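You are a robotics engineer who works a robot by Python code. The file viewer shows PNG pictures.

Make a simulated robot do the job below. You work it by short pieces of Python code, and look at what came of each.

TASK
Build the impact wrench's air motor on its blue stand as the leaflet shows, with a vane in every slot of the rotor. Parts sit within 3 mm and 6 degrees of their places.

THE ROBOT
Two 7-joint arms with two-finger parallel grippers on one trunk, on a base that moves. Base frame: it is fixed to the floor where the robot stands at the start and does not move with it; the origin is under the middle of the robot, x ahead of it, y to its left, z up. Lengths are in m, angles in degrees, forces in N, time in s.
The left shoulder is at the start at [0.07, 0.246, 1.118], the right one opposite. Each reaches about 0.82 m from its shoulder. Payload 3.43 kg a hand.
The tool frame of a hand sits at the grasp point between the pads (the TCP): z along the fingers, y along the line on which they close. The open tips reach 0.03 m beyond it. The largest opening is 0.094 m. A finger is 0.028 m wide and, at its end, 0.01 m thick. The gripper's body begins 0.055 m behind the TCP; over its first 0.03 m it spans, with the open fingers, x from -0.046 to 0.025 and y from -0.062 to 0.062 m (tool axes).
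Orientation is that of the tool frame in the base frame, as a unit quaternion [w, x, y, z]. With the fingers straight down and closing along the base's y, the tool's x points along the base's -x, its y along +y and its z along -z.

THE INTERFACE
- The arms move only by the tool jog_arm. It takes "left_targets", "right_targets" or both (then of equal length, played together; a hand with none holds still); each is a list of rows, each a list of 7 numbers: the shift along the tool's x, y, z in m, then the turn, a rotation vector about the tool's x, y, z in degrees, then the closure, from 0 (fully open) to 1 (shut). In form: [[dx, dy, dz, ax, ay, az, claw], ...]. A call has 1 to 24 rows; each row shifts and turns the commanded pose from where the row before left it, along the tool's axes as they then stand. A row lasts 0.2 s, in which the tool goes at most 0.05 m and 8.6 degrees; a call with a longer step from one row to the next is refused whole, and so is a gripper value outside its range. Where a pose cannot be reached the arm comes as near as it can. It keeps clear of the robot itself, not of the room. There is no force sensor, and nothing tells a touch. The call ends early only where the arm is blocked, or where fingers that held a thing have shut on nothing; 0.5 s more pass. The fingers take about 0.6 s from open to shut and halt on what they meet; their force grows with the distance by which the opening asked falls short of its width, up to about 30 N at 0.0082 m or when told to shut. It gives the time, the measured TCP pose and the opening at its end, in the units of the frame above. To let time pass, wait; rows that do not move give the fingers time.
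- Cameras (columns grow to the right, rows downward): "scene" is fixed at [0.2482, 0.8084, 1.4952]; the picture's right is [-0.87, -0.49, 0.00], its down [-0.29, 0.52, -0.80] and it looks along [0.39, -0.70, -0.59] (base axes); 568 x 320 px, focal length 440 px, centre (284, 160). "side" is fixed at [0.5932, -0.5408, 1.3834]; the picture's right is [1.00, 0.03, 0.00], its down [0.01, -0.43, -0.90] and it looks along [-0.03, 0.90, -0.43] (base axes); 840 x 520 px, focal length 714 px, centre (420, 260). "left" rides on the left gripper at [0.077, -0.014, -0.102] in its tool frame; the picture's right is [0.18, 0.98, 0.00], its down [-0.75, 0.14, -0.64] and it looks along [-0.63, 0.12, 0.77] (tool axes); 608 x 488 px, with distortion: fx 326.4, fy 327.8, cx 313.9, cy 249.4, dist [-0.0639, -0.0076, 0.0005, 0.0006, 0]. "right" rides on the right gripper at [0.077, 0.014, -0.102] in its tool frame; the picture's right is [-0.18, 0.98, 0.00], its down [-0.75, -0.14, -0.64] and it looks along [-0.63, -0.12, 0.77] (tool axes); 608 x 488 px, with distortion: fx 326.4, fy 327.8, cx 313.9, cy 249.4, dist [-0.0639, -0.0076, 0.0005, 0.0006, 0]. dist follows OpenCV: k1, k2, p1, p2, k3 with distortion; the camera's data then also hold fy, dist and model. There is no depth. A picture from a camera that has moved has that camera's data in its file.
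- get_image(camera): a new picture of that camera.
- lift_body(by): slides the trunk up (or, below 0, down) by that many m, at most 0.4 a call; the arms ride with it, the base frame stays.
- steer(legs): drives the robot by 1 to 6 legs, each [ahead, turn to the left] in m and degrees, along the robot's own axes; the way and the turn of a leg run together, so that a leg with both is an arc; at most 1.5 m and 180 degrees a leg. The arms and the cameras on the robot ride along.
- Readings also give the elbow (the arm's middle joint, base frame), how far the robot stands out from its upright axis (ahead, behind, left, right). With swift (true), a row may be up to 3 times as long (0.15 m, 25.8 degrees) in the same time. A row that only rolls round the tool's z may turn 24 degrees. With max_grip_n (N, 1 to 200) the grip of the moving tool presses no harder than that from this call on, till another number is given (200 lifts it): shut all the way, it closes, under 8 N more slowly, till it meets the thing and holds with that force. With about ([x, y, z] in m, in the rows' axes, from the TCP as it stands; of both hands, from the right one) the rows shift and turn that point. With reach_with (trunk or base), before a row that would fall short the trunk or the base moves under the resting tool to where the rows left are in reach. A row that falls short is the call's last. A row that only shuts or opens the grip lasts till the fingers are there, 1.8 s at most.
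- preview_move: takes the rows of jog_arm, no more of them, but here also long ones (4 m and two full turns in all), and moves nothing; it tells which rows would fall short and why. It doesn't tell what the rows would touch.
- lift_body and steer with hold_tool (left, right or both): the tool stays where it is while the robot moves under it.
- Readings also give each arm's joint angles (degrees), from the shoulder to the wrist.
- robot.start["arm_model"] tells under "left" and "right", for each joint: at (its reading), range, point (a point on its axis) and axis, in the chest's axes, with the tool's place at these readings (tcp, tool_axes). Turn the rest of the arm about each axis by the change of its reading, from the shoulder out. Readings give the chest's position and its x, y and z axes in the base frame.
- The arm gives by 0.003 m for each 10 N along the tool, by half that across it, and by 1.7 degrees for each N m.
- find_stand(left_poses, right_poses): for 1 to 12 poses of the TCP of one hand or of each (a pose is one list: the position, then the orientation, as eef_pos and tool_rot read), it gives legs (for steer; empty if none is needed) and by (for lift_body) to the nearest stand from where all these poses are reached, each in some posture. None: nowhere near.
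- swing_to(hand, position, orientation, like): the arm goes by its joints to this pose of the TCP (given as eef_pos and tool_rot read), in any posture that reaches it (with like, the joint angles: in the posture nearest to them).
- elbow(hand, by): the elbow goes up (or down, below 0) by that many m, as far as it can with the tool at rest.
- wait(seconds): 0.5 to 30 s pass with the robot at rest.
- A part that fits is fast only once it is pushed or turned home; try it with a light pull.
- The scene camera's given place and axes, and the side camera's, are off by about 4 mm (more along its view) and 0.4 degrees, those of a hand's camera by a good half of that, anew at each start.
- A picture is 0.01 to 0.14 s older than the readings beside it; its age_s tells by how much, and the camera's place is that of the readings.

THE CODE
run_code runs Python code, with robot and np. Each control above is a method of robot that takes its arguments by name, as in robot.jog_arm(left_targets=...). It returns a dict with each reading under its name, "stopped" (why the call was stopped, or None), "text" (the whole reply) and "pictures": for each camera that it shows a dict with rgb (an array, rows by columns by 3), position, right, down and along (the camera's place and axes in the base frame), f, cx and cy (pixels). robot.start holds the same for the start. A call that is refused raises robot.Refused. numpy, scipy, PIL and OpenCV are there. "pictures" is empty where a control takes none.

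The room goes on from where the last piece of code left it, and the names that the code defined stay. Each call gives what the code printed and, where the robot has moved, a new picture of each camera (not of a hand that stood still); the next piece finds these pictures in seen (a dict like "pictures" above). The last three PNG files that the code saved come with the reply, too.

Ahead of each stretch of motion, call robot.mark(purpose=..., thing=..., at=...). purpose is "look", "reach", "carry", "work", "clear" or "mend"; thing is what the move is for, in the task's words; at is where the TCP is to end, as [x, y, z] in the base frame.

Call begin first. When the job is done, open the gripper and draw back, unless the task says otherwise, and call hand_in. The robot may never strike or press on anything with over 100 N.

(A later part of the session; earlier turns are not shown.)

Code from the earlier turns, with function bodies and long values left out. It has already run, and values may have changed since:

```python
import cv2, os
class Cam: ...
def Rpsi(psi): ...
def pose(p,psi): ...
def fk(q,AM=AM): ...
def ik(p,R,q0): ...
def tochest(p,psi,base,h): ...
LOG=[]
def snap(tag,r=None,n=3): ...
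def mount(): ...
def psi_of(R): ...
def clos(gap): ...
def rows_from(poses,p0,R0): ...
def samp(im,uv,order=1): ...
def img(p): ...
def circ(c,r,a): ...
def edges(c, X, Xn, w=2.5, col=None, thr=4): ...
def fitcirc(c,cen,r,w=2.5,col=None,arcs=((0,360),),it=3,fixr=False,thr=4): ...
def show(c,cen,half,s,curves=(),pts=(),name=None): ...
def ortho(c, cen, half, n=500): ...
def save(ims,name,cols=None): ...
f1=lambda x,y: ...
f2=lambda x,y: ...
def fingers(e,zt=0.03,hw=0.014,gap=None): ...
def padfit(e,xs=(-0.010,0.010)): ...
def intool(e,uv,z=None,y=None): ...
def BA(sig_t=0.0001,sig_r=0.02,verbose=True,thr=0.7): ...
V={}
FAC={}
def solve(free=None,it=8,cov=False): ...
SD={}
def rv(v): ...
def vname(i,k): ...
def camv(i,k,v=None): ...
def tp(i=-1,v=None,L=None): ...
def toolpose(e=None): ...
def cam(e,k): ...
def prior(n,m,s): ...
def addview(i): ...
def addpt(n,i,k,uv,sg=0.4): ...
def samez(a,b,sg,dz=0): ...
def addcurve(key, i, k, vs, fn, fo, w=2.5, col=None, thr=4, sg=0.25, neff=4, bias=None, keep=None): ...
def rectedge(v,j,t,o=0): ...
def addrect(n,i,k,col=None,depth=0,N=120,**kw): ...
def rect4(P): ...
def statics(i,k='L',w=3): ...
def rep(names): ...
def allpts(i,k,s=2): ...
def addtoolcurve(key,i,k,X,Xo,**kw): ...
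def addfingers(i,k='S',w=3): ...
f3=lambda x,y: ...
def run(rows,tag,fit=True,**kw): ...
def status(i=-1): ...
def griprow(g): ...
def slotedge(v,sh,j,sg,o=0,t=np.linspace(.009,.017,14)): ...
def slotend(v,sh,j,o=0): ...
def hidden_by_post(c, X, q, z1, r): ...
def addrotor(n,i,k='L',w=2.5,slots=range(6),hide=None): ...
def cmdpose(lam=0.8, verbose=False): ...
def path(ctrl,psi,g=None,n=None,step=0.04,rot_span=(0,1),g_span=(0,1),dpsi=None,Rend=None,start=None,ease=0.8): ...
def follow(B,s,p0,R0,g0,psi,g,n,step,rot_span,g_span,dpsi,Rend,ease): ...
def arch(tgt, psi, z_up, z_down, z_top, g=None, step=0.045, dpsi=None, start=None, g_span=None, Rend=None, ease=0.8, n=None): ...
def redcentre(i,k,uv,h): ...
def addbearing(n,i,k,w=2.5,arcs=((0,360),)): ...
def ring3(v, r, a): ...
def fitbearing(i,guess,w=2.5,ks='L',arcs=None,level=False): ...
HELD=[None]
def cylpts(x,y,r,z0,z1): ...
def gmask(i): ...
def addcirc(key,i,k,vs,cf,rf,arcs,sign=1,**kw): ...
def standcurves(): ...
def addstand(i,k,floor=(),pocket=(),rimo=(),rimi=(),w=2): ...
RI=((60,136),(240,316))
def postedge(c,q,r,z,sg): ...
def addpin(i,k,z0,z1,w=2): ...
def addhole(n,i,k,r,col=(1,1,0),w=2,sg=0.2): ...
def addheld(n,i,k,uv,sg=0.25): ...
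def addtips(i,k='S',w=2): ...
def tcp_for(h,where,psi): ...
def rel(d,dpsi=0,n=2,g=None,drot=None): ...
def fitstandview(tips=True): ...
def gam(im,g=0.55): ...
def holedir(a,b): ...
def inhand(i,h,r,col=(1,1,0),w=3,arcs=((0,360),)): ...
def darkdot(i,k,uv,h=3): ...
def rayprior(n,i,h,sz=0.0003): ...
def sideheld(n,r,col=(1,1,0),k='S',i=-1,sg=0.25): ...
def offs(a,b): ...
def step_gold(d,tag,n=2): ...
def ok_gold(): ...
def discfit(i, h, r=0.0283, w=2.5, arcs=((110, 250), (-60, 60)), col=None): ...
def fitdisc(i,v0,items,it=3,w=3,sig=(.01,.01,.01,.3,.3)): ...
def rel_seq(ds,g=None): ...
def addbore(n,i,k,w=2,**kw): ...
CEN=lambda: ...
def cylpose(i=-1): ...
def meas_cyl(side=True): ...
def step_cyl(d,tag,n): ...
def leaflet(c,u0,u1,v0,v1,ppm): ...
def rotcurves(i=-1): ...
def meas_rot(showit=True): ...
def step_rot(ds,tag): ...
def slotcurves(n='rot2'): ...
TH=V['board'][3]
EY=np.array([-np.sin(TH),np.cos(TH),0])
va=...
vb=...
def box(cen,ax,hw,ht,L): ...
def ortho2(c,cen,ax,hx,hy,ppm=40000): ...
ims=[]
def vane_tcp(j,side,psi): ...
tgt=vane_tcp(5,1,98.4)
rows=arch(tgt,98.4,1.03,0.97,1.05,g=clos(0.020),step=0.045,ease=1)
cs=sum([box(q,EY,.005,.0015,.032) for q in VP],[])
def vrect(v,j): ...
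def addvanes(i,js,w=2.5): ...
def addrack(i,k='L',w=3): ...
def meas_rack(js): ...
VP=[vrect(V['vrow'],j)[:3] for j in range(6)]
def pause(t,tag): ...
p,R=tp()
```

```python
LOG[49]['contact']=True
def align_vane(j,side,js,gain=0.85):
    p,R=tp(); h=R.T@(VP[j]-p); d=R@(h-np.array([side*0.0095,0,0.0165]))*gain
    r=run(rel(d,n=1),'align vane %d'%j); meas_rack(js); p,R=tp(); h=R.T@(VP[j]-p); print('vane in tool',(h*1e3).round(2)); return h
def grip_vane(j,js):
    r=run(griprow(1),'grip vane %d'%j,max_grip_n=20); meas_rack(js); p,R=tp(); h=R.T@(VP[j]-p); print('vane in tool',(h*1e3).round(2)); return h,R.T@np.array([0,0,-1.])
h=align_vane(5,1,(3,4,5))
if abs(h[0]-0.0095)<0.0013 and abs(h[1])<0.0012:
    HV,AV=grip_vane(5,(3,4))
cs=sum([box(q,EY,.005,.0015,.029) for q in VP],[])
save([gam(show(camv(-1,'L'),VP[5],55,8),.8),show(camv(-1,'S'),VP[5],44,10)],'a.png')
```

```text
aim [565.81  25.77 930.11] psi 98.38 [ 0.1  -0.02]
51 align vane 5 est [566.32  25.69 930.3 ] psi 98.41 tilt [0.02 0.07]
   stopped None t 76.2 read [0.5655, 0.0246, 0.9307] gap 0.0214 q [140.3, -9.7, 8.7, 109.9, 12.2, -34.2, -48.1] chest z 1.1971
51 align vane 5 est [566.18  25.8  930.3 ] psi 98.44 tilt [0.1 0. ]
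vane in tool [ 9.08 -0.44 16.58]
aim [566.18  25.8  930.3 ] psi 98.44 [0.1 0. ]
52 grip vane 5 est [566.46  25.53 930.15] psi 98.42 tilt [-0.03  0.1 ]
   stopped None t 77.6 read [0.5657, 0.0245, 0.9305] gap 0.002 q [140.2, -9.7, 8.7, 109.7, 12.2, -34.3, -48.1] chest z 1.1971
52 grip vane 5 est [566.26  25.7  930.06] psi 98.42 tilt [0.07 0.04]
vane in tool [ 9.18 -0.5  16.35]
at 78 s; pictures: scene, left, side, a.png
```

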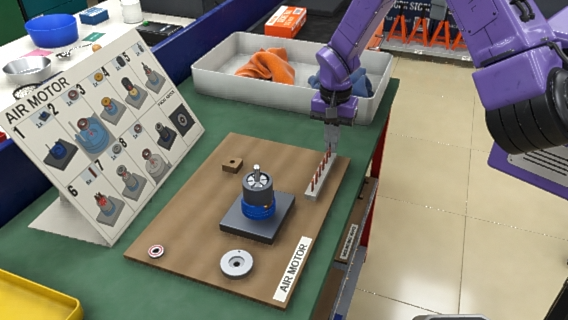

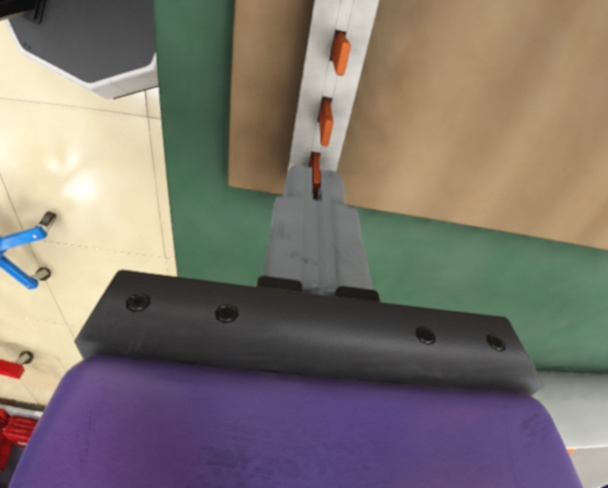

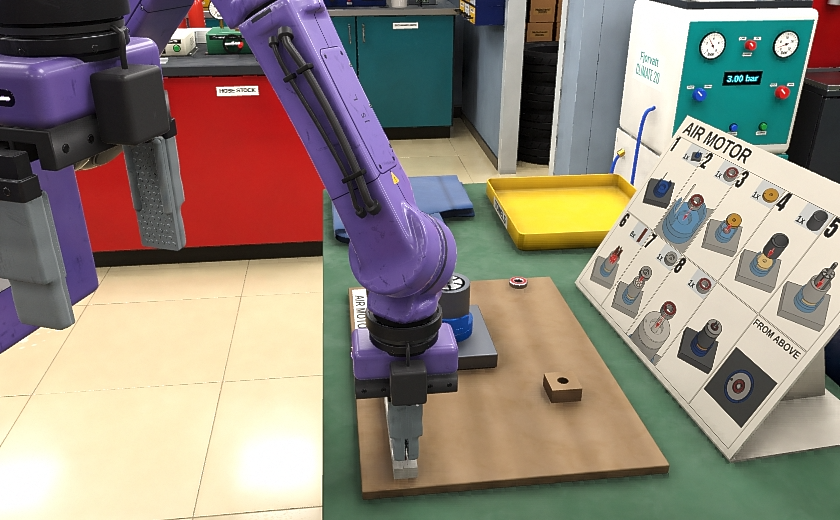

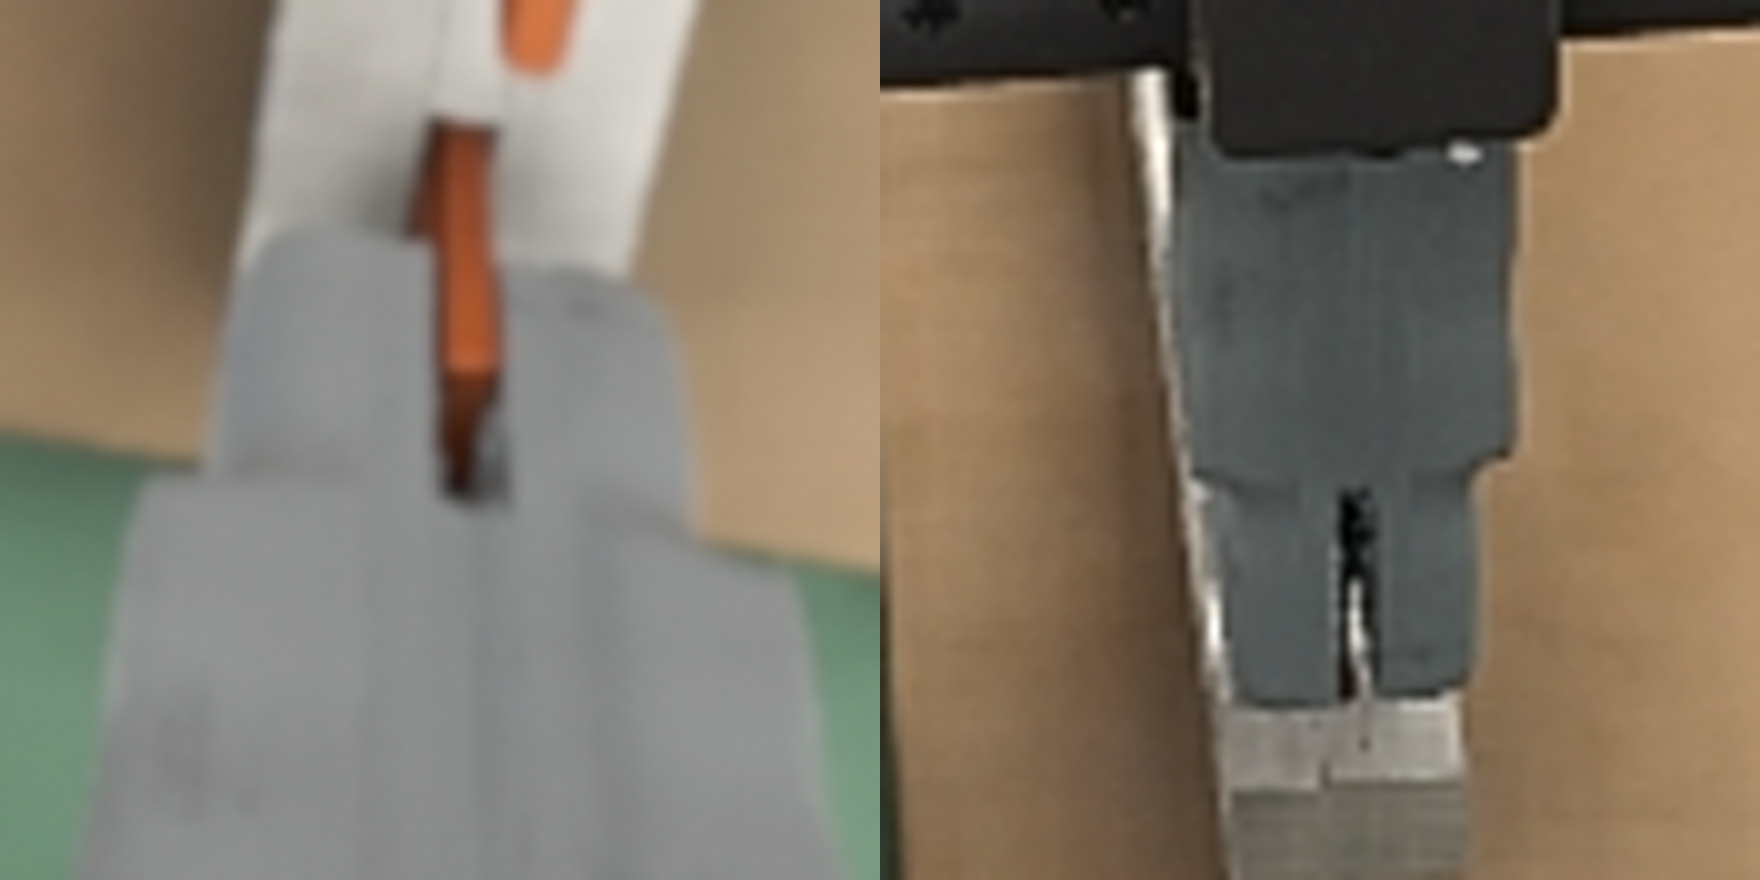

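```python
VL=0.043
HV[1]=0; AV[1]=0
def vanebox(i=-1):
    p,R=tp(i); ex=np.cross([0,1,0],AV); ey=np.cross(AV,ex); C=np.array([HV+a*.005*ex+b*.0015*ey for a,b in((1,1),(1,-1),(-1,-1),(-1,1),(1,1))])
    return [(C+AV*VL)@R.T+p]+[np.array([q,q+AV*VL])@R.T+p for q in C[:4]]
def slotdir(k): a=V['rot2'][3]+k*np.pi/3; return np.array([np.cos(a),np.sin(a),0])
def slotpt(k,rr): return V['rot2'][:3]+rr*slotdir(k)
def setheld(): HELD[0]=np.array([HV+[a*.005,b*.0015,z] for a in(-1,1) for b in(-1,1) for z in(0,VL)])
setheld(); K=3; psi=np.degrees(V['rot2'][3])
tgt=slotpt(K,0.0140)+[0,0,0.030]-Rpsi(psi)@(HV+AV*VL)
robot.mark(purpose="carry",thing="vane 1",at=[float(x) for x in tgt])
rows=arch(tgt,psi,0.975,tgt[2],1.065,step=0.045,ease=1)
r=run(rows,'vane over slot'); n=vname(-1,'L'); FAC.pop((('plate',3),len(LOG)-1,'L'),None)
print(addrotor('rot2',-1,w=3)); addstand(-1,'L',(),(),RI[:1],(),w=2.5); addtips(-1); solve([n,'rot2']); status(); rep(['rot2'])
cs=vanebox()+slotcurves(); b=cs[0].mean(0)
save([gam(show(camv(-1,'L'),b,55,8),.8),show(camv(-1,'S'),b,44,10),gam(show(camv(-1,'L'),b,55,8,cs),.8),show(camv(-1,'S'),b,44,10,cs)],'a.png',2)
```

```text
aim [ 614.1   250.11 1052.99] psi 98.41 [0.01 0.03]
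53 vane over slot est [ 614.61  248.25 1054.07] psi 98.44 tilt [-0.09  0.05]
   stopped None t 80.5 read [0.6157, 0.2479, 1.0562] gap 0.002 q [160.0, 14.6, -15.0, 109.6, 3.8, -55.6, -63.8] chest z 1.197
158
53 vane over slot est [ 614.55  248.23 1054.01] psi 98.43 tilt [-0.08  0.04]
rot2 [ 610.54  272.61  964.16 1717.76] [0.05 0.06 0.11 2.05]
at 80 s; pictures: scene, left, side, a.png
```

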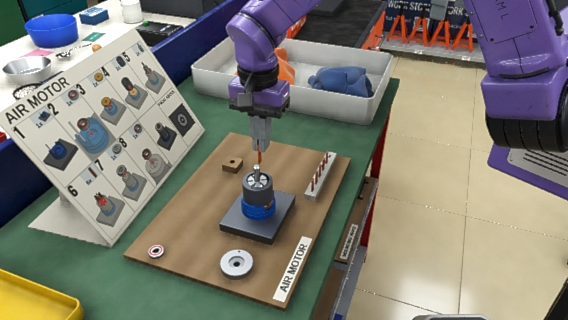

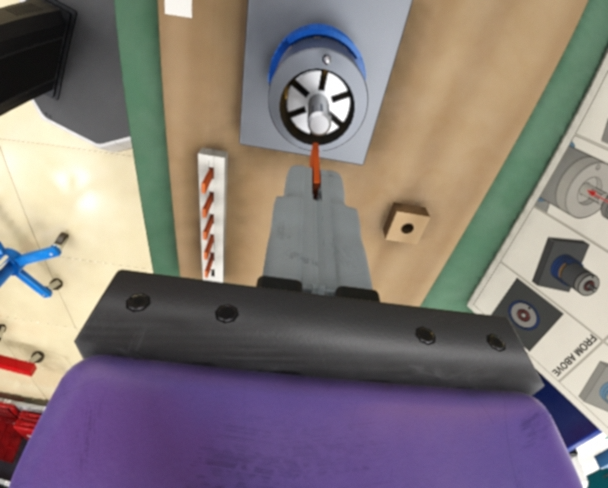

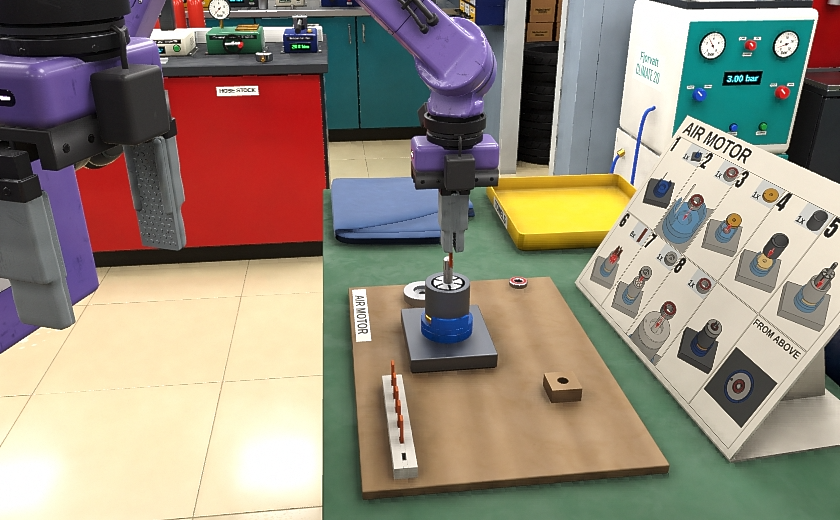

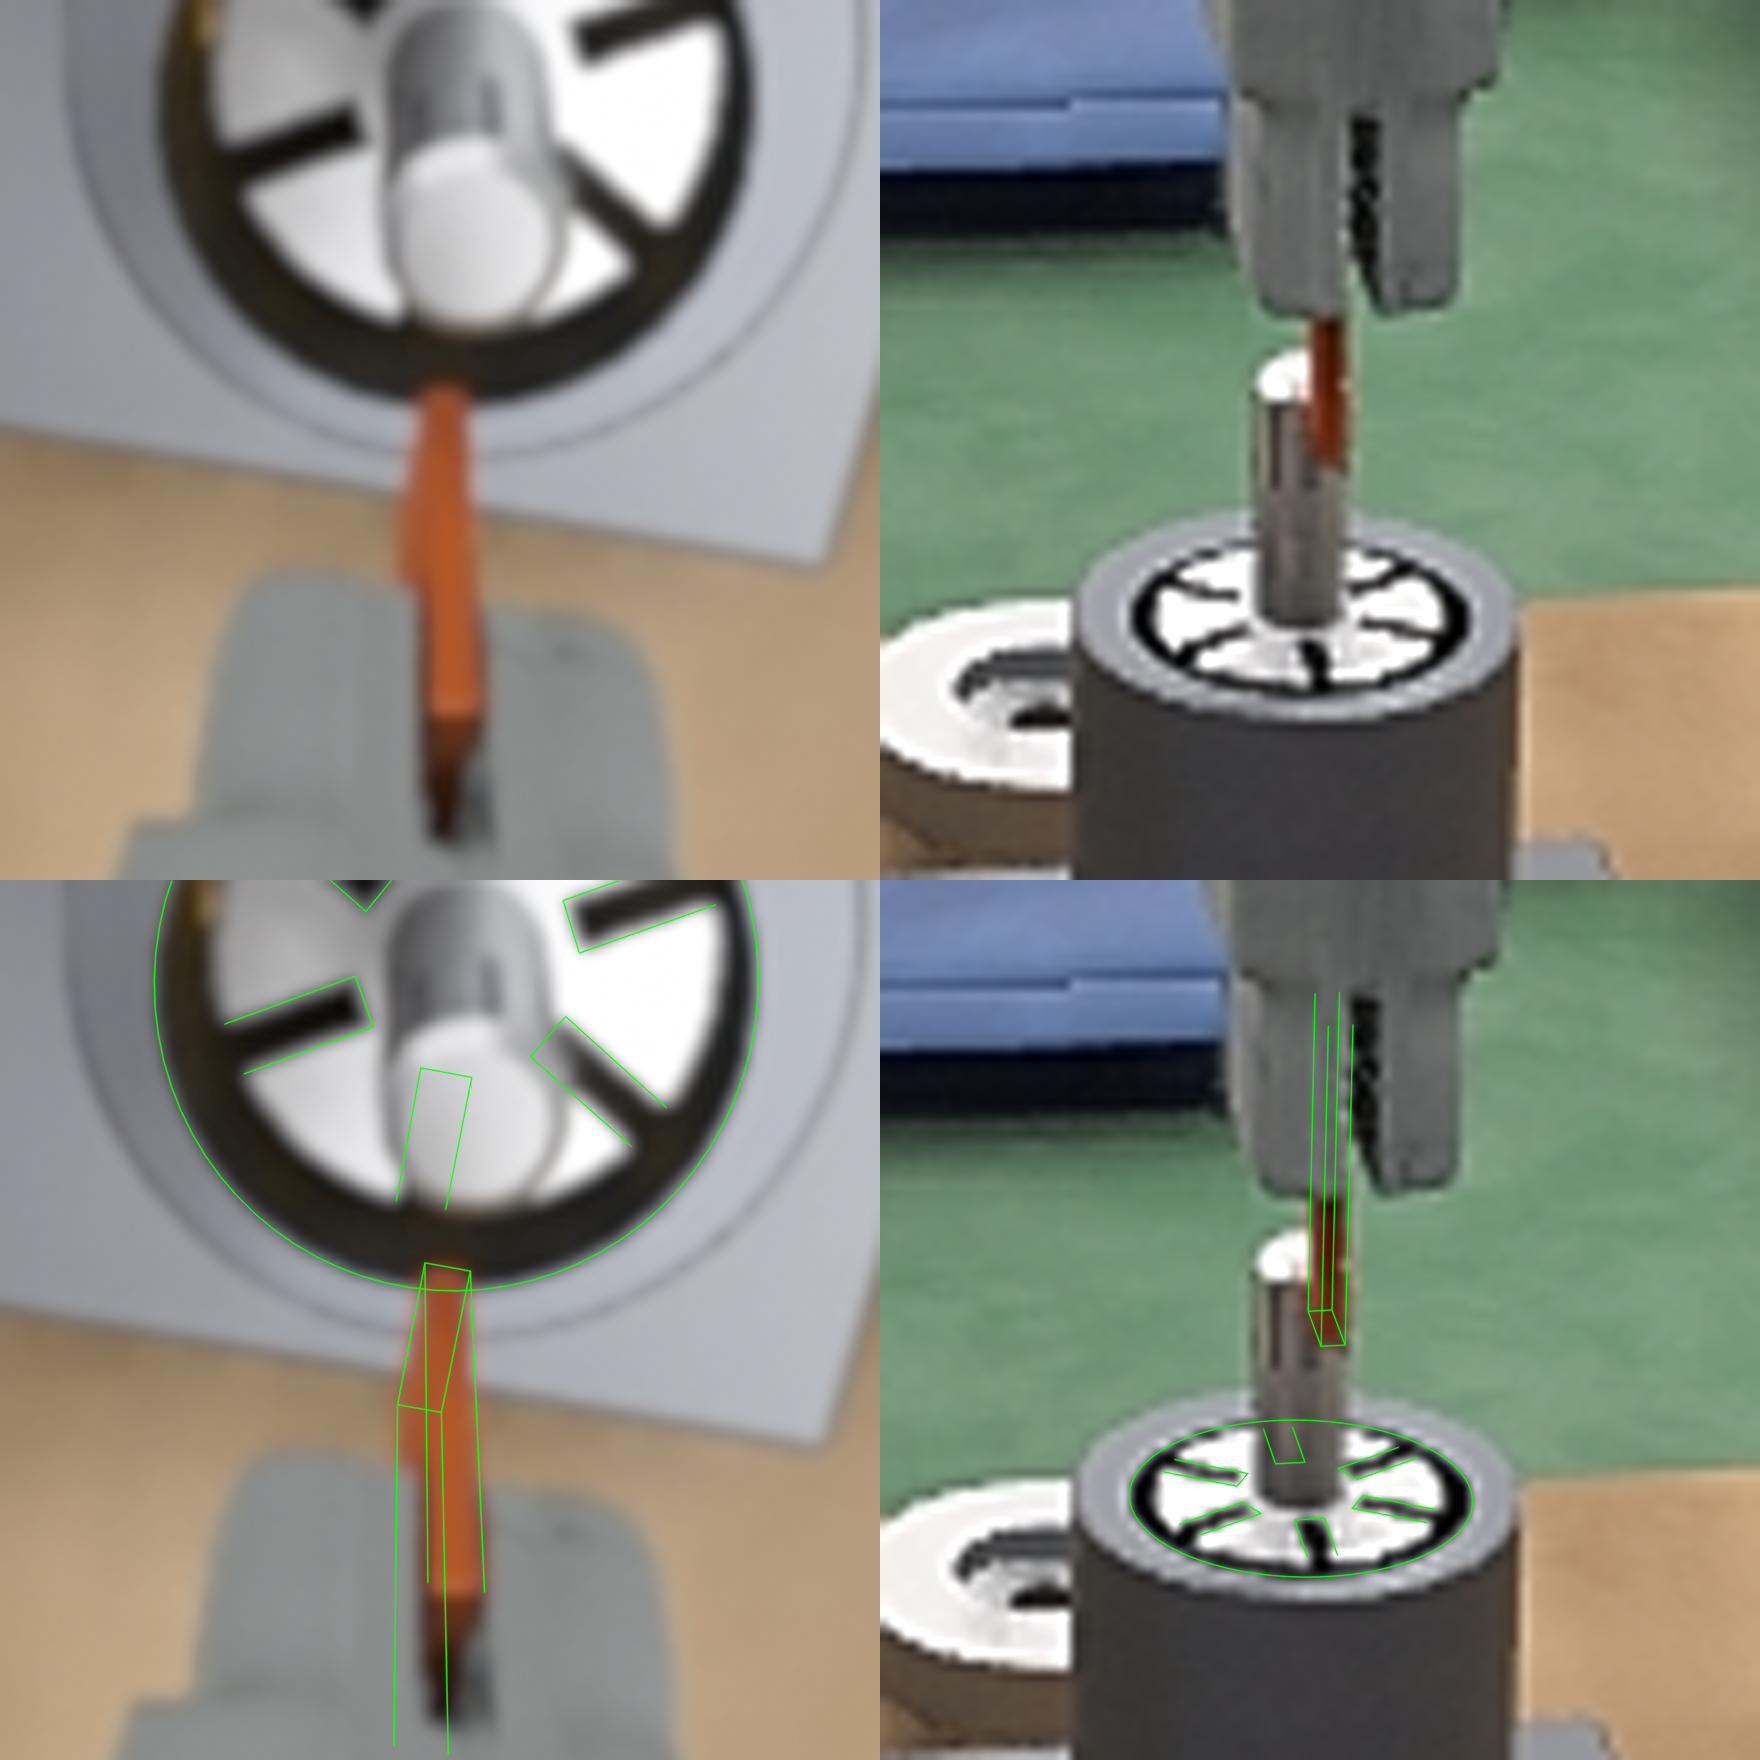

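```python
def fitvane(i=-1):
    # lower end of a vane at the camera-side edge of the pads
    p,R=tp(i); c=camv(i,'L'); W=lambda X:X@R.T+p; b=HV+AV*VL; red=(-1,1,0.3); out=[]
    X=HV+[.005,.0015,0]+np.outer(np.linspace(.018,.040,20),AV); E=edges(c,W(X),W(X+[0,.001,0]),2,red)
    d=c.ray(E)@R; o=(c.t-p)@R; Q=o+d*((X[:,0].mean()-o[0])/d[:,0])[:,None]; y1=np.median(Q[:,1])
    X=b+np.stack([np.linspace(-.004,.004,20),np.full(20,-.0015),np.zeros(20)],1); E=edges(c,W(X),W(X-[0,.001,0]),2,red); y0=np.median(intool(LOG[i],E,z=b[2])[:,1])
    X=b+np.stack([np.full(8,.005),np.linspace(-.0006,.0006,8),np.zeros(8)],1); E=edges(c,W(X),W(X+[.001,0,0]),4,red); x1=np.median(intool(LOG[i],E,z=b[2])[:,0])
    print('vane y %.2f..%.2f mid %.2f; end x off %.2f'%(y0*1e3,y1*1e3,(y0+y1)*500,(x1-b[0]-.005)*1e3)); return (y0+y1)/2,x1-b[0]-.005
ym,xo=fitvane(); HV[1]=ym
def vane_off(i=-1):
    p,R=tp(i); b=p+R@(HV+AV*VL)-V['rot2'][:3]; d=slotdir(K); t=np.array([-d[1],d[0],0]); ax=R@AV
    o=np.array([b@d,b@t,b[2]])*1e3; print('vane r %.2f t %.2f z %.2f'%tuple(o),'yaw %.2f'%((psi_of(R)-np.degrees(np.arctan2(d[1],d[0]))+90)%180-90),'lean',np.degrees([ax@d,ax@t]).round(2)); return o
FILLED=[]
def newrot():
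    # forget older pictures of the rotor, which may have turned
    for k in [k for k,f in FAC.items() if 'rot2' in f[0]]: del FAC[k]
    prior('rot2',V['rot2'],[.0004,.0004,.00005,.03])
def meas_vane(showit=True,tips=True):
    n=vname(-1,'L'); i=len(LOG)-1; c=camv(i,'L')
    if tips and abs((psi_of(tp()[1])-90+90)%180-90)<25: addtips(-1)
    solve([n]); old=V['rot2'].copy(); newrot()
    hide=lambda c,X,u:hidden_by_post(c,X,V['pin'],.976,.003)
    for it in range(2): N=addrotor('rot2',-1,w=2.5,hide=hide); solve(['rot2'])
    status(); print('   rotor moved',((V['rot2']-old)[:2]*1e3).round(2),'turned %.2f to %.2f'%(np.degrees(V['rot2'][3]-old[3]),np.degrees(V['rot2'][3])),'N',N,'sd',(SD['rot2']*1e3).round(2))
    o=vane_off()
    if showit:
        cs=vanebox()[:1]+slotcurves(); b=V['rot2'][:3]
        save([gam(show(camv(-1,'L'),b,55,8,cs),.8),show(camv(-1,'S'),b+[0,0,.015],29,15)],'a.png')
    return o
def slot_seq(ds,g=None):
    d=slotdir(K); t=np.array([-d[1],d[0],0]); return rel_seq([a*d+b*t+[0,0,z] for a,b,z in ds],g)
o=vane_off(); p,R=tp(); pc,_=cmdpose(verbose=True)
dr=(14.0-o[0])*.6; dt=-o[1]*.6; dz=2.7-o[2]
robot.mark(purpose="carry",thing="vane 1",at=[float(x) for x in tgt-[0,0,.054]])
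r=run(slot_seq([[dr,dt,dz*f] for f in(.2,.55,.85,1)]),'vane at slot'); o=meas_vane()
```

```text
vane y -1.45..1.30 mid -0.07; end x off -0.05
vane r 15.49 t 0.24 z 30.51 yaw 0.01 lean [-0.03 -0.07]
  dev [-0.31  0.81  0.69] [-0.29  0.25 -0.  ]
  dev [-0.83  0.39  0.8 ] [-0.34  0.3   0.01]
  dev [-1.02 -0.3   2.01] [-0.15  0.07 -0.04]
  dev [-1.53 -1.73  2.65] [ 0.16  0.26 -0.39]
  dev [-1.32 -2.26  1.39] [0.14 0.13 0.02]
  dev [0.26 0.36 0.67] [-0.04  0.13  0.03]
  dev [-0.58 -0.26  0.72] [0.03 0.16 0.01]
  dev [-0.04 -1.21  1.39] [-0.06 -0.1  -0.  ]
  dev [-0.38  0.91 -0.72] [-0.04 -0.06 -0.04]
  dev [-0.01  0.93 -0.53] [-0.02 -0.06  0.02]
  dev [ 0.07  0.84 -0.77] [ 0.02 -0.03  0.  ]
  dev [ 0.45 -1.07  0.34] [0.03 0.06 0.02]
aim [ 614.25  249.11 1026.2 ] psi 98.43 [-0.08  0.04]
54 vane at slot est [ 612.69  250.12 1026.36] psi 98.37 tilt [-0.01  0.14]
   stopped None t 81.8 read [0.613, 0.2497, 1.027] gap 0.002 q [156.8, 15.6, -15.0, 110.5, 1.7, -50.5, -65.2] chest z 1.197
54 vane at slot est [ 612.68  250.11 1026.35] psi 98.37 tilt [-0.01  0.14]
   rotor moved [ 0.   -0.19] turned 0.03 to 98.45 N 151 sd [0.05 0.05 0.05 2.71]
vane r 13.08 t -1.22 z 2.86 yaw -0.08 lean [-0.11  0.01]
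at 82 s; pictures: scene, left, side, a.png
```

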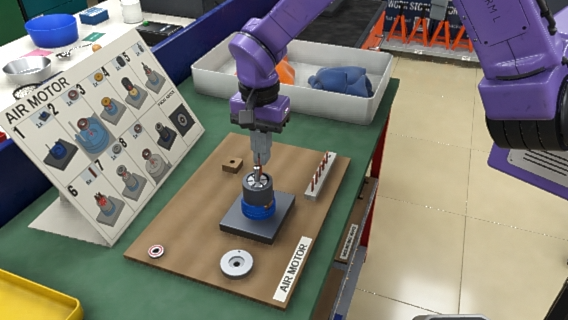

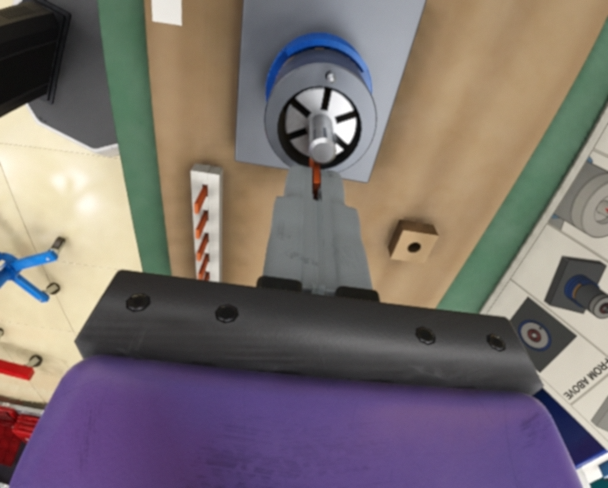

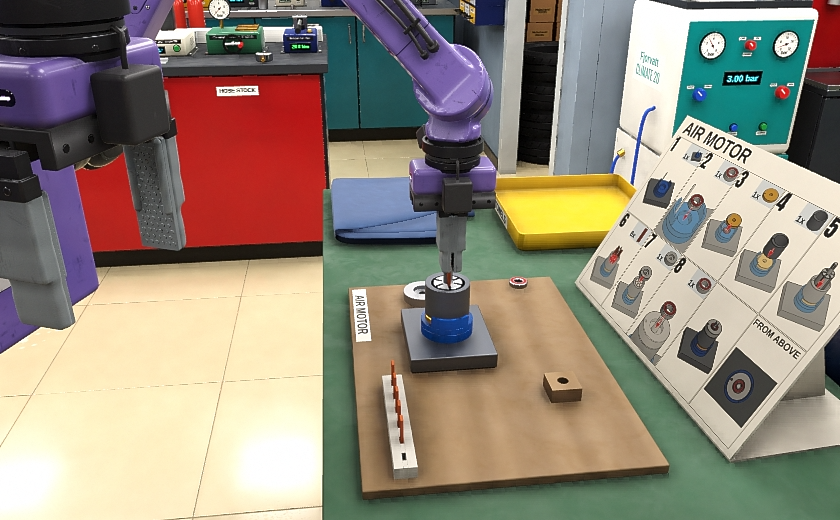

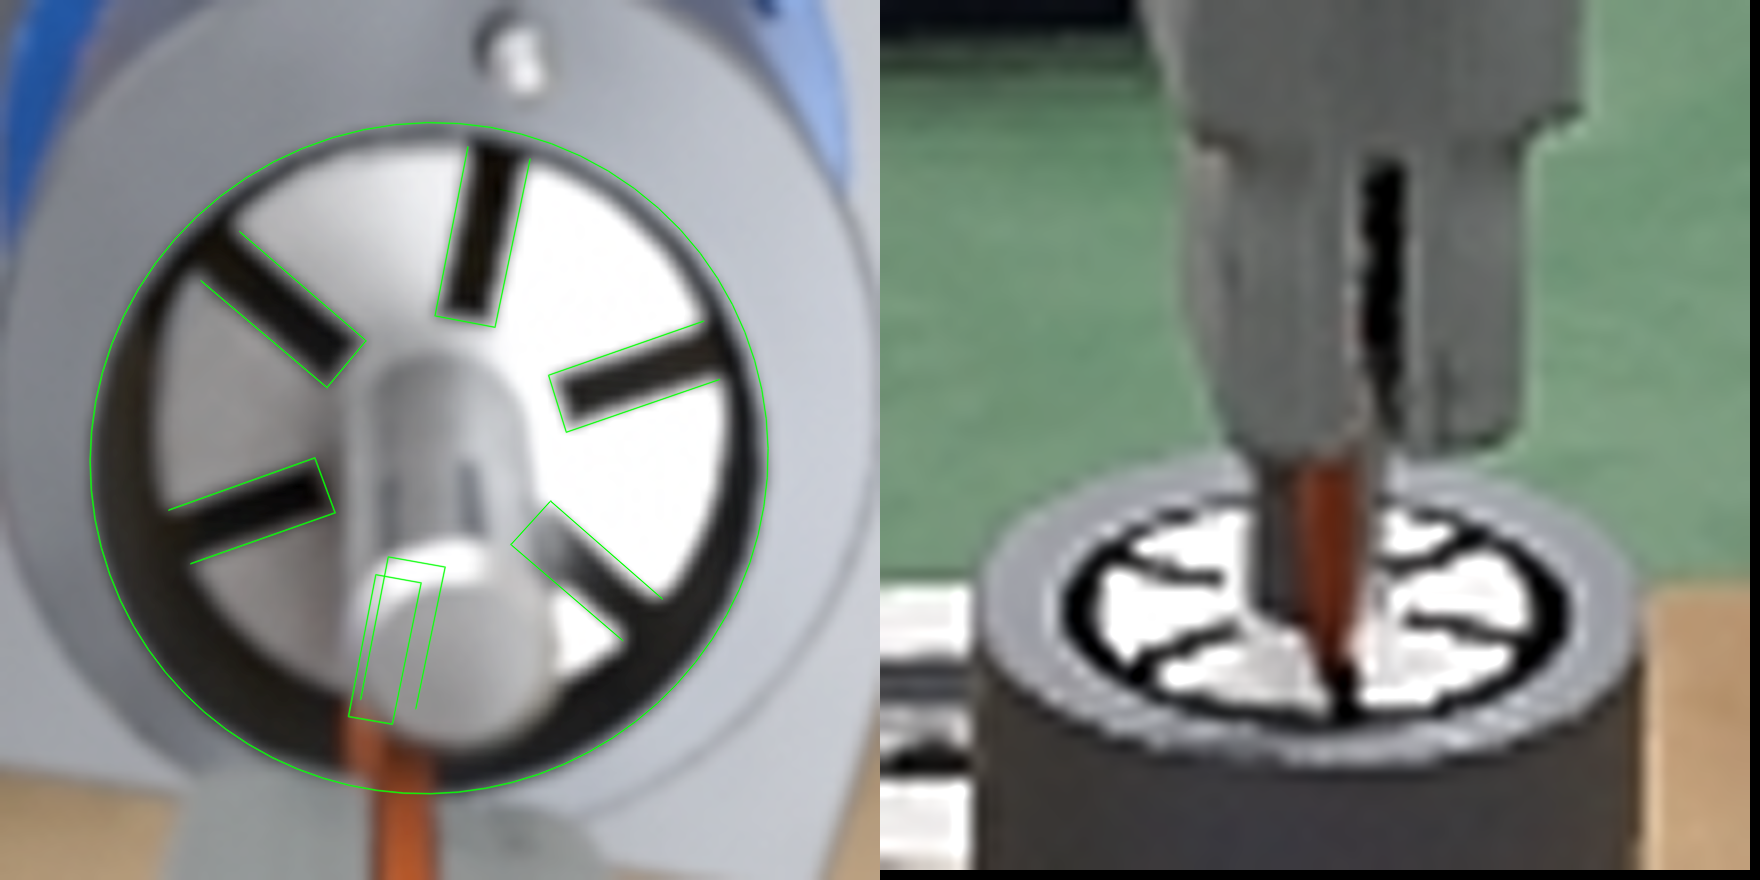

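```python
r=run(slot_seq([[0.8,1.05,-1.7]]),'vane at slot 2'); o=meas_vane()
if abs(o[1])<0.45 and o[0]>13.3:
    r=run(slot_seq([[(13.9-o[0])*.7,-o[1]*.8,-o[2]-2.0]]),'vane in slot'); o=meas_vane()
```

```text
aim [ 613.84  249.48 1024.65] psi 98.37 [-0.01  0.14]
55 vane at slot 2 est [ 615.02  249.36 1025.08] psi 98.40 tilt [-0.07  0.02]
   stopped None t 82.4 read [0.6143, 0.2493, 1.0258] gap 0.002 q [156.3, 15.6, -14.8, 110.1, 1.8, -50.5, -65.1] chest z 1.197
55 vane at slot 2 est [ 615.01  249.33 1025.05] psi 98.40 tilt [-0.07  0.02]
   rotor moved [0.09 0.24] turned 0.03 to 98.48 N 158 sd [0.05 0.04 0.05 2.65]
vane r 14.53 t 0.75 z 1.55 yaw -0.08 lean [-0.01 -0.07]
at 82 s; pictures: scene, side, a.png
```

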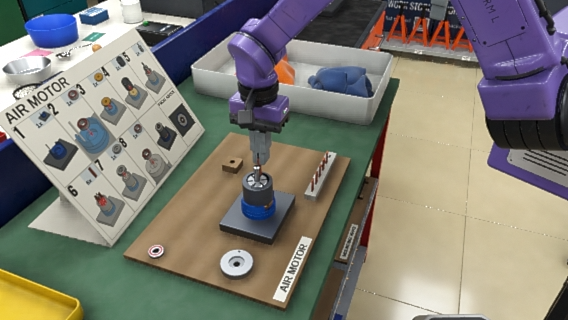

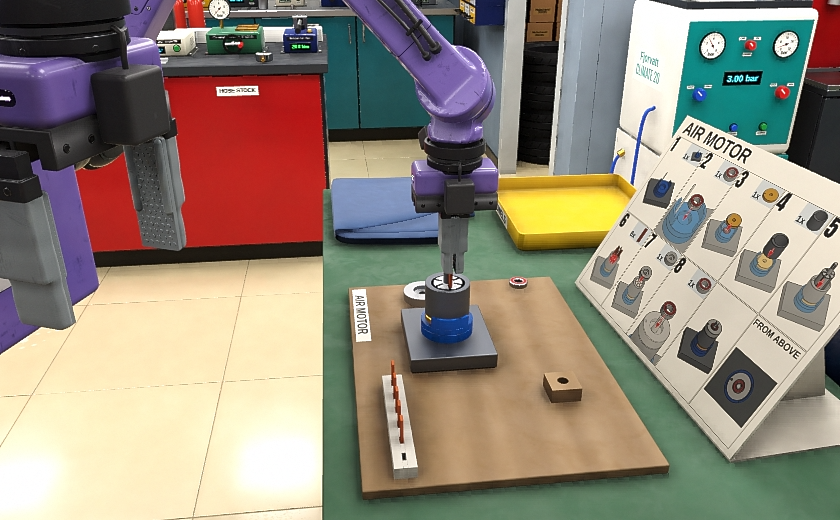

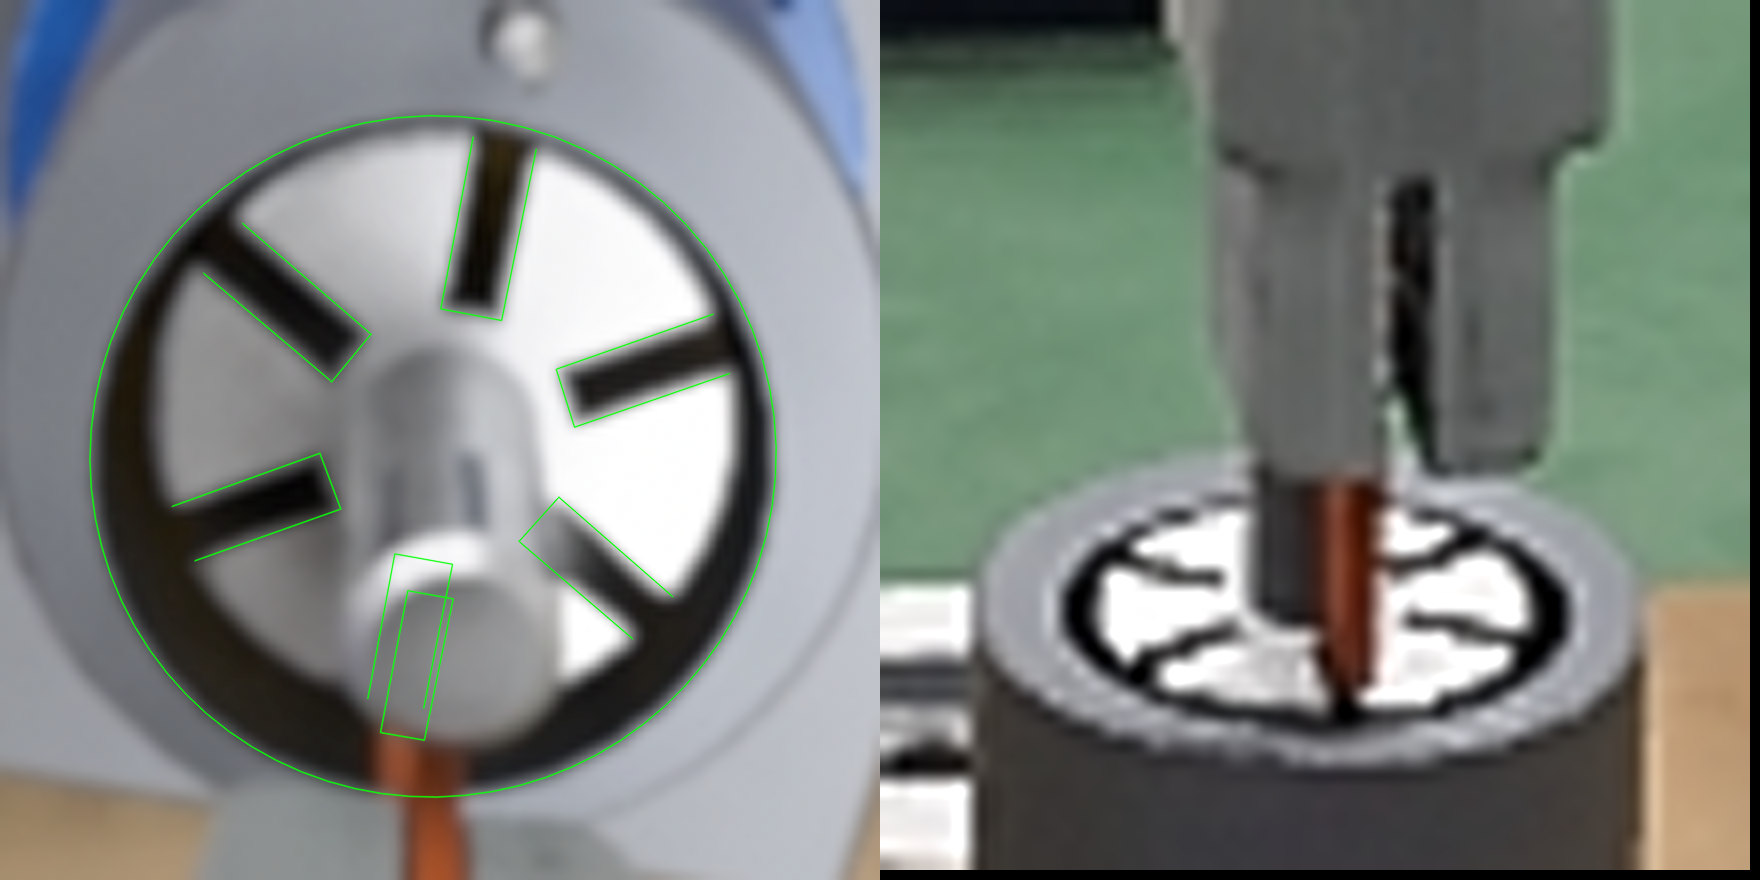

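```python
r=run(slot_seq([[-0.4,-0.55,-1.0],[-0.4,-0.6,-3.8]]),'vane in slot'); LOG[-1]['contact']=True; o=meas_vane()
```

```text
aim [ 614.35  249.64 1021.25] psi 98.40 [-0.07  0.02]
56 vane in slot est [ 614.68  250.13 1022.48] psi 98.44 tilt [-0.09  0.13]
   stopped None t 83.4 read [0.6138, 0.2492, 1.0224] gap 0.002 q [155.8, 15.8, -14.8, 110.0, 1.6, -50.1, -65.2] chest z 1.1975
56 vane in slot est [ 614.69  250.16 1022.51] psi 98.44 tilt [-0.09  0.13]
   rotor moved [-0.04 -0.1 ] turned 0.04 to 98.52 N 158 sd [0.05 0.04 0.05 2.65]
vane r 13.47 t 0.59 z -0.98 yaw -0.08 lean [-0.11 -0.08]
at 83 s; pictures: scene, side, a.png
```

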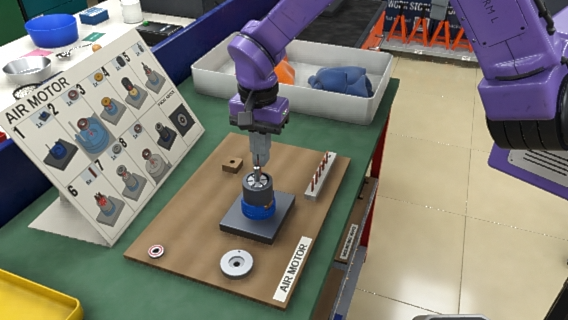

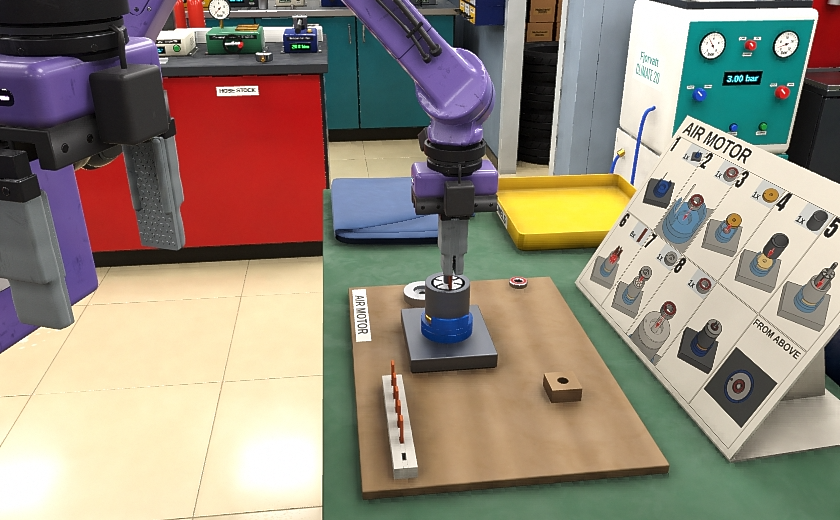

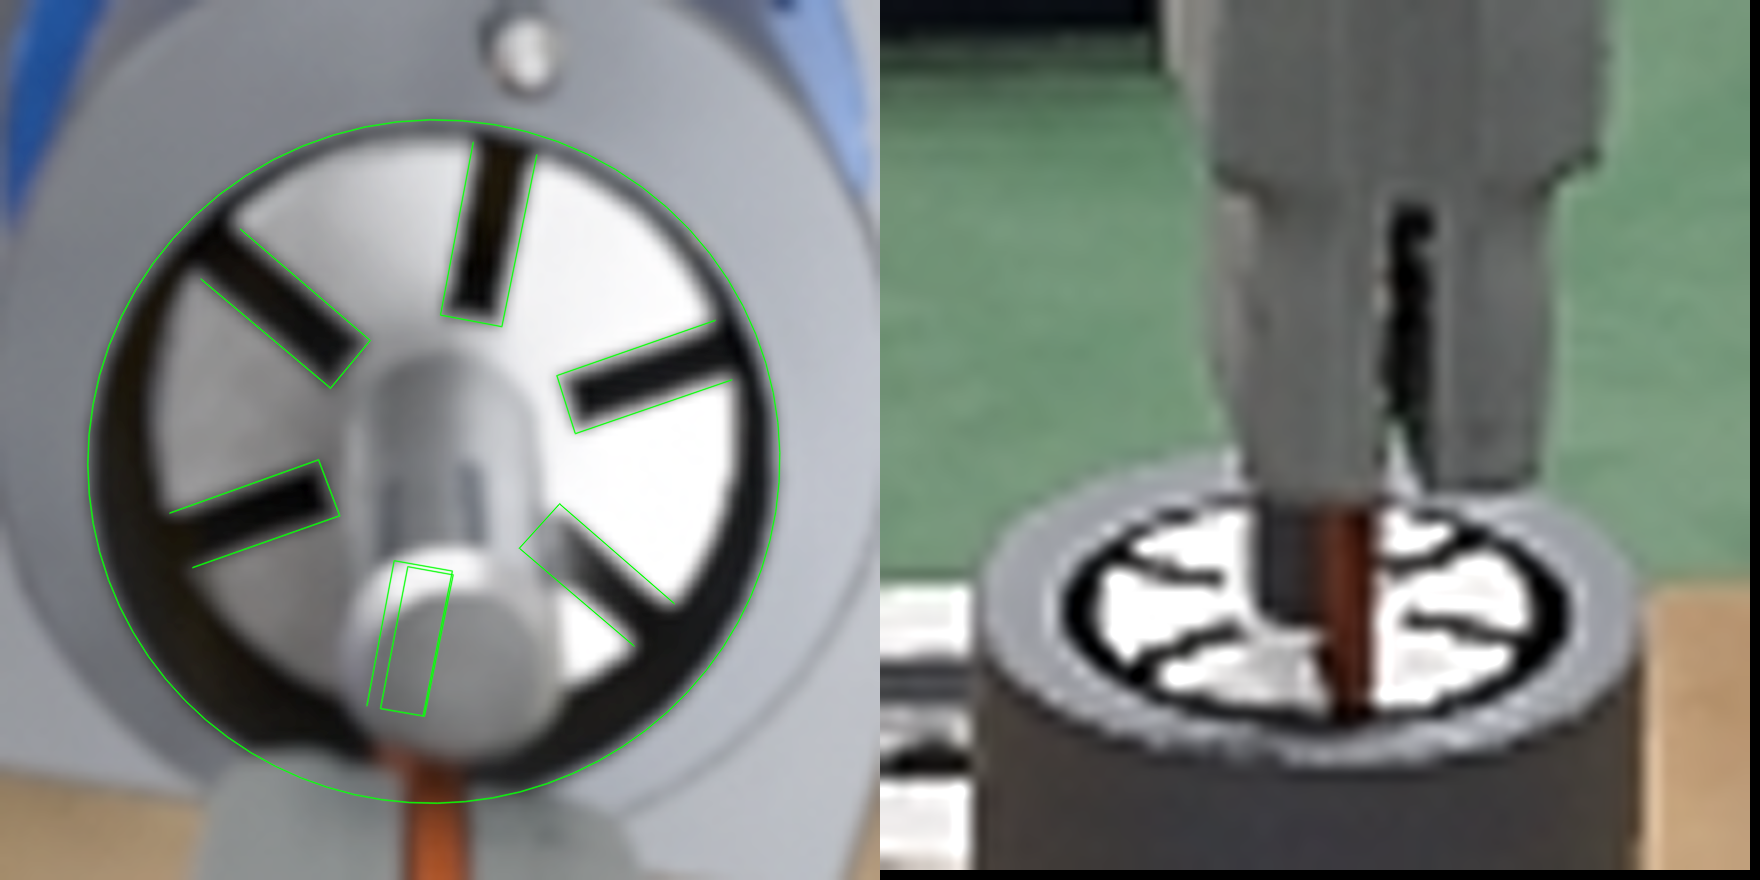

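```python
def vane_slip(i0,i=-1):
    # shift of the vane's visible top end between two hand pictures
    p,R=tp(i0); u=camv(i0,'L').proj(p+R@(HV+[.005,0,.003])); x,y=int(u[0]),int(u[1])
    f=lambda e:(lambda a:(a/a.max()).astype(np.float32))(np.clip(img(e['L'])[y-8:y+12,x-8:x+8,0]-img(e['L'])[y-8:y+12,x-8:x+8,2],0,None))
    W=np.eye(2,3,dtype=np.float32); cc,W=cv2.findTransformECC(f(LOG[i0]),f(LOG[i]),W,cv2.MOTION_TRANSLATION); return W[:,2].round(2)
print(vane_slip(53))
r=run(slot_seq([[0.3,-0.6,-0.3],[0.4,-0.6,-1.8]]),'vane in slot 2'); LOG[-1]['contact']=True; o=meas_vane(); print(vane_slip(53))
```

```text
[-0.06  1.97]
aim [ 614.16  249.68 1020.7 ] psi 98.44 [-0.09  0.13]
57 vane in slot 2 est [ 614.16  249.76 1020.1 ] psi 98.42 tilt [-0.05  0.01]
   stopped None t 84.0 read [0.614, 0.2493, 1.0201] gap 0.002 q [155.8, 15.8, -14.8, 110.4, 1.4, -49.5, -65.3] chest z 1.1967
57 vane in slot 2 est [ 614.18  249.78 1020.13] psi 98.42 tilt [-0.06  0.01]
   rotor moved [0.15 0.06] turned 0.01 to 98.53 N 158 sd [0.05 0.04 0.05 2.61]
vane r 13.93 t -0.11 z -3.37 yaw -0.11 lean [ 0.01 -0.05]
[-0.03  2.31]
at 84 s; pictures: scene, side, a.png
```

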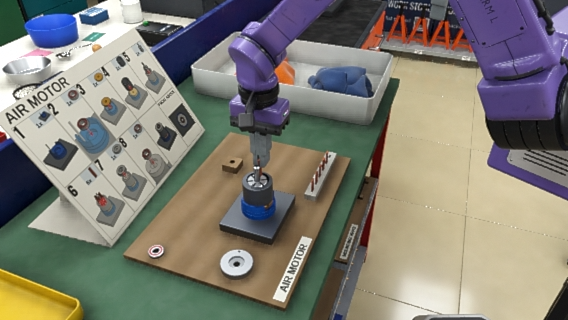

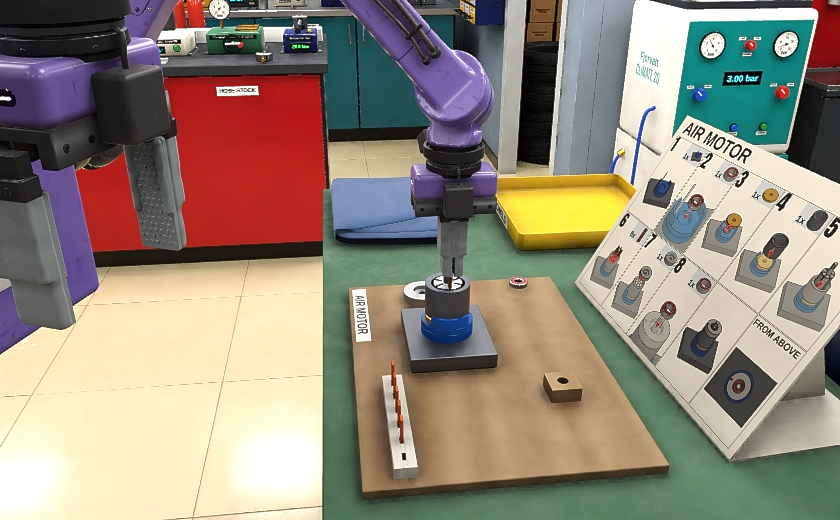

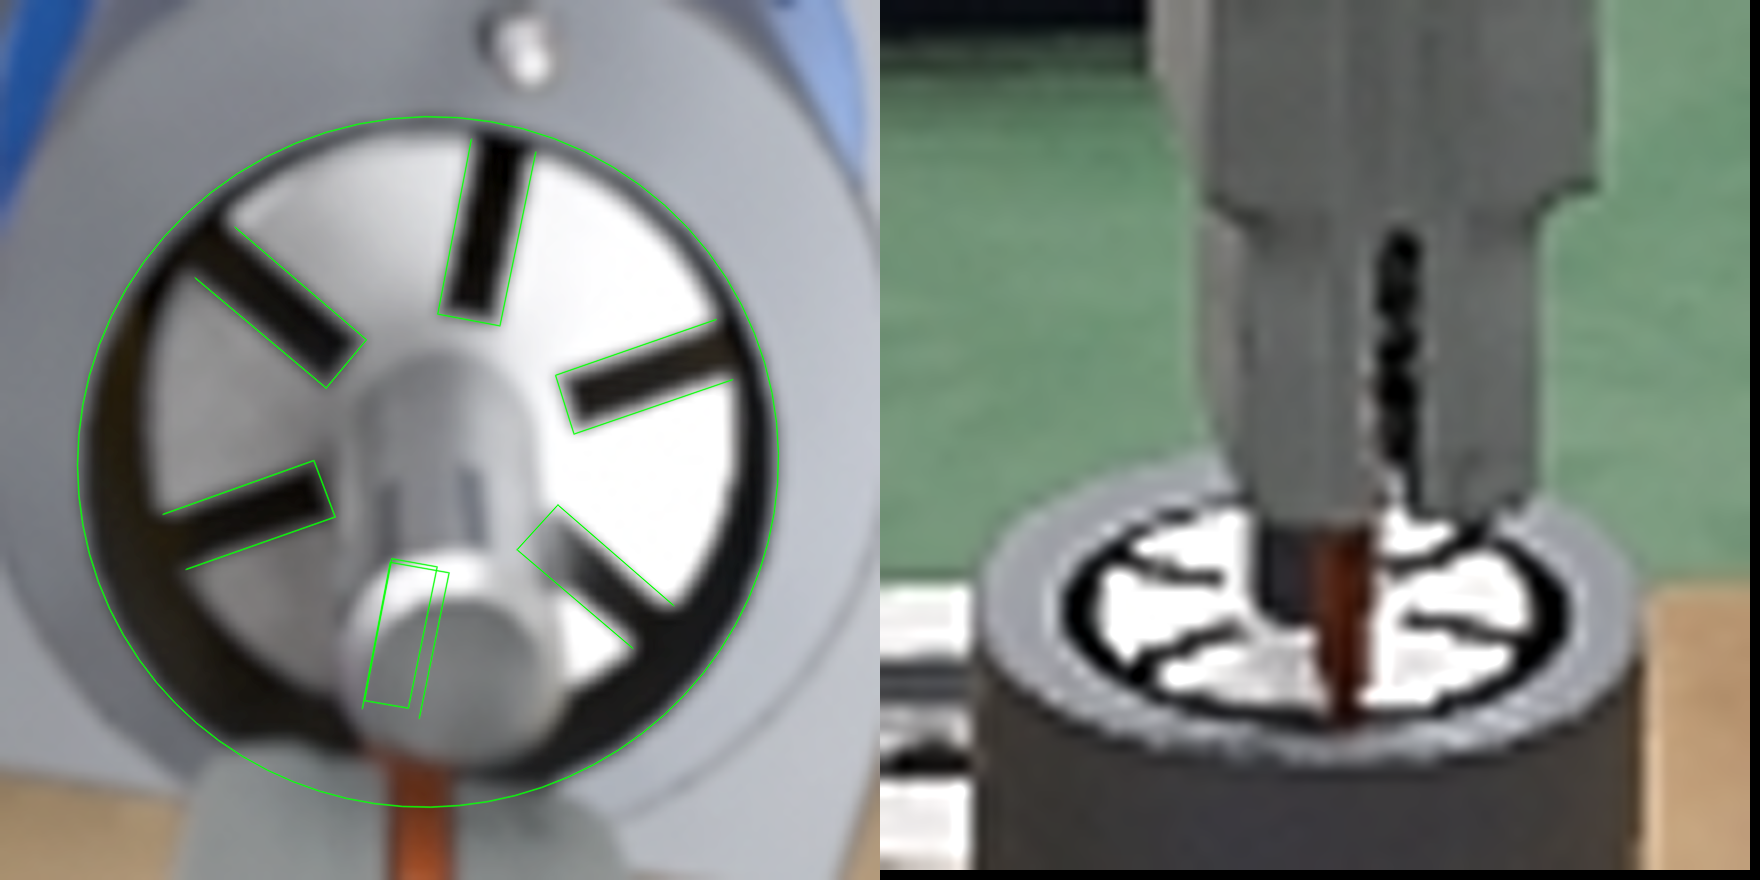

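```python
print([vane_slip(53,i) for i in (54,55,56,57)])
save([gam(show(camv(i,'L'),[316,175],32,7),.8) for i in (53,55,56,57)]+[gam(show(camv(i,'C'),V['rot2'][:3]+[0,0,.02],16,14),.8) for i in (53,55,56,57)],'a.png',4)
```

```text
[array([0.01, 0.81], dtype=float32), array([-0.03,  1.  ], dtype=float32), array([-0.06,  1.97], dtype=float32), array([-0.03,  2.31], dtype=float32)]
at 84 s; pictures: a.png
```

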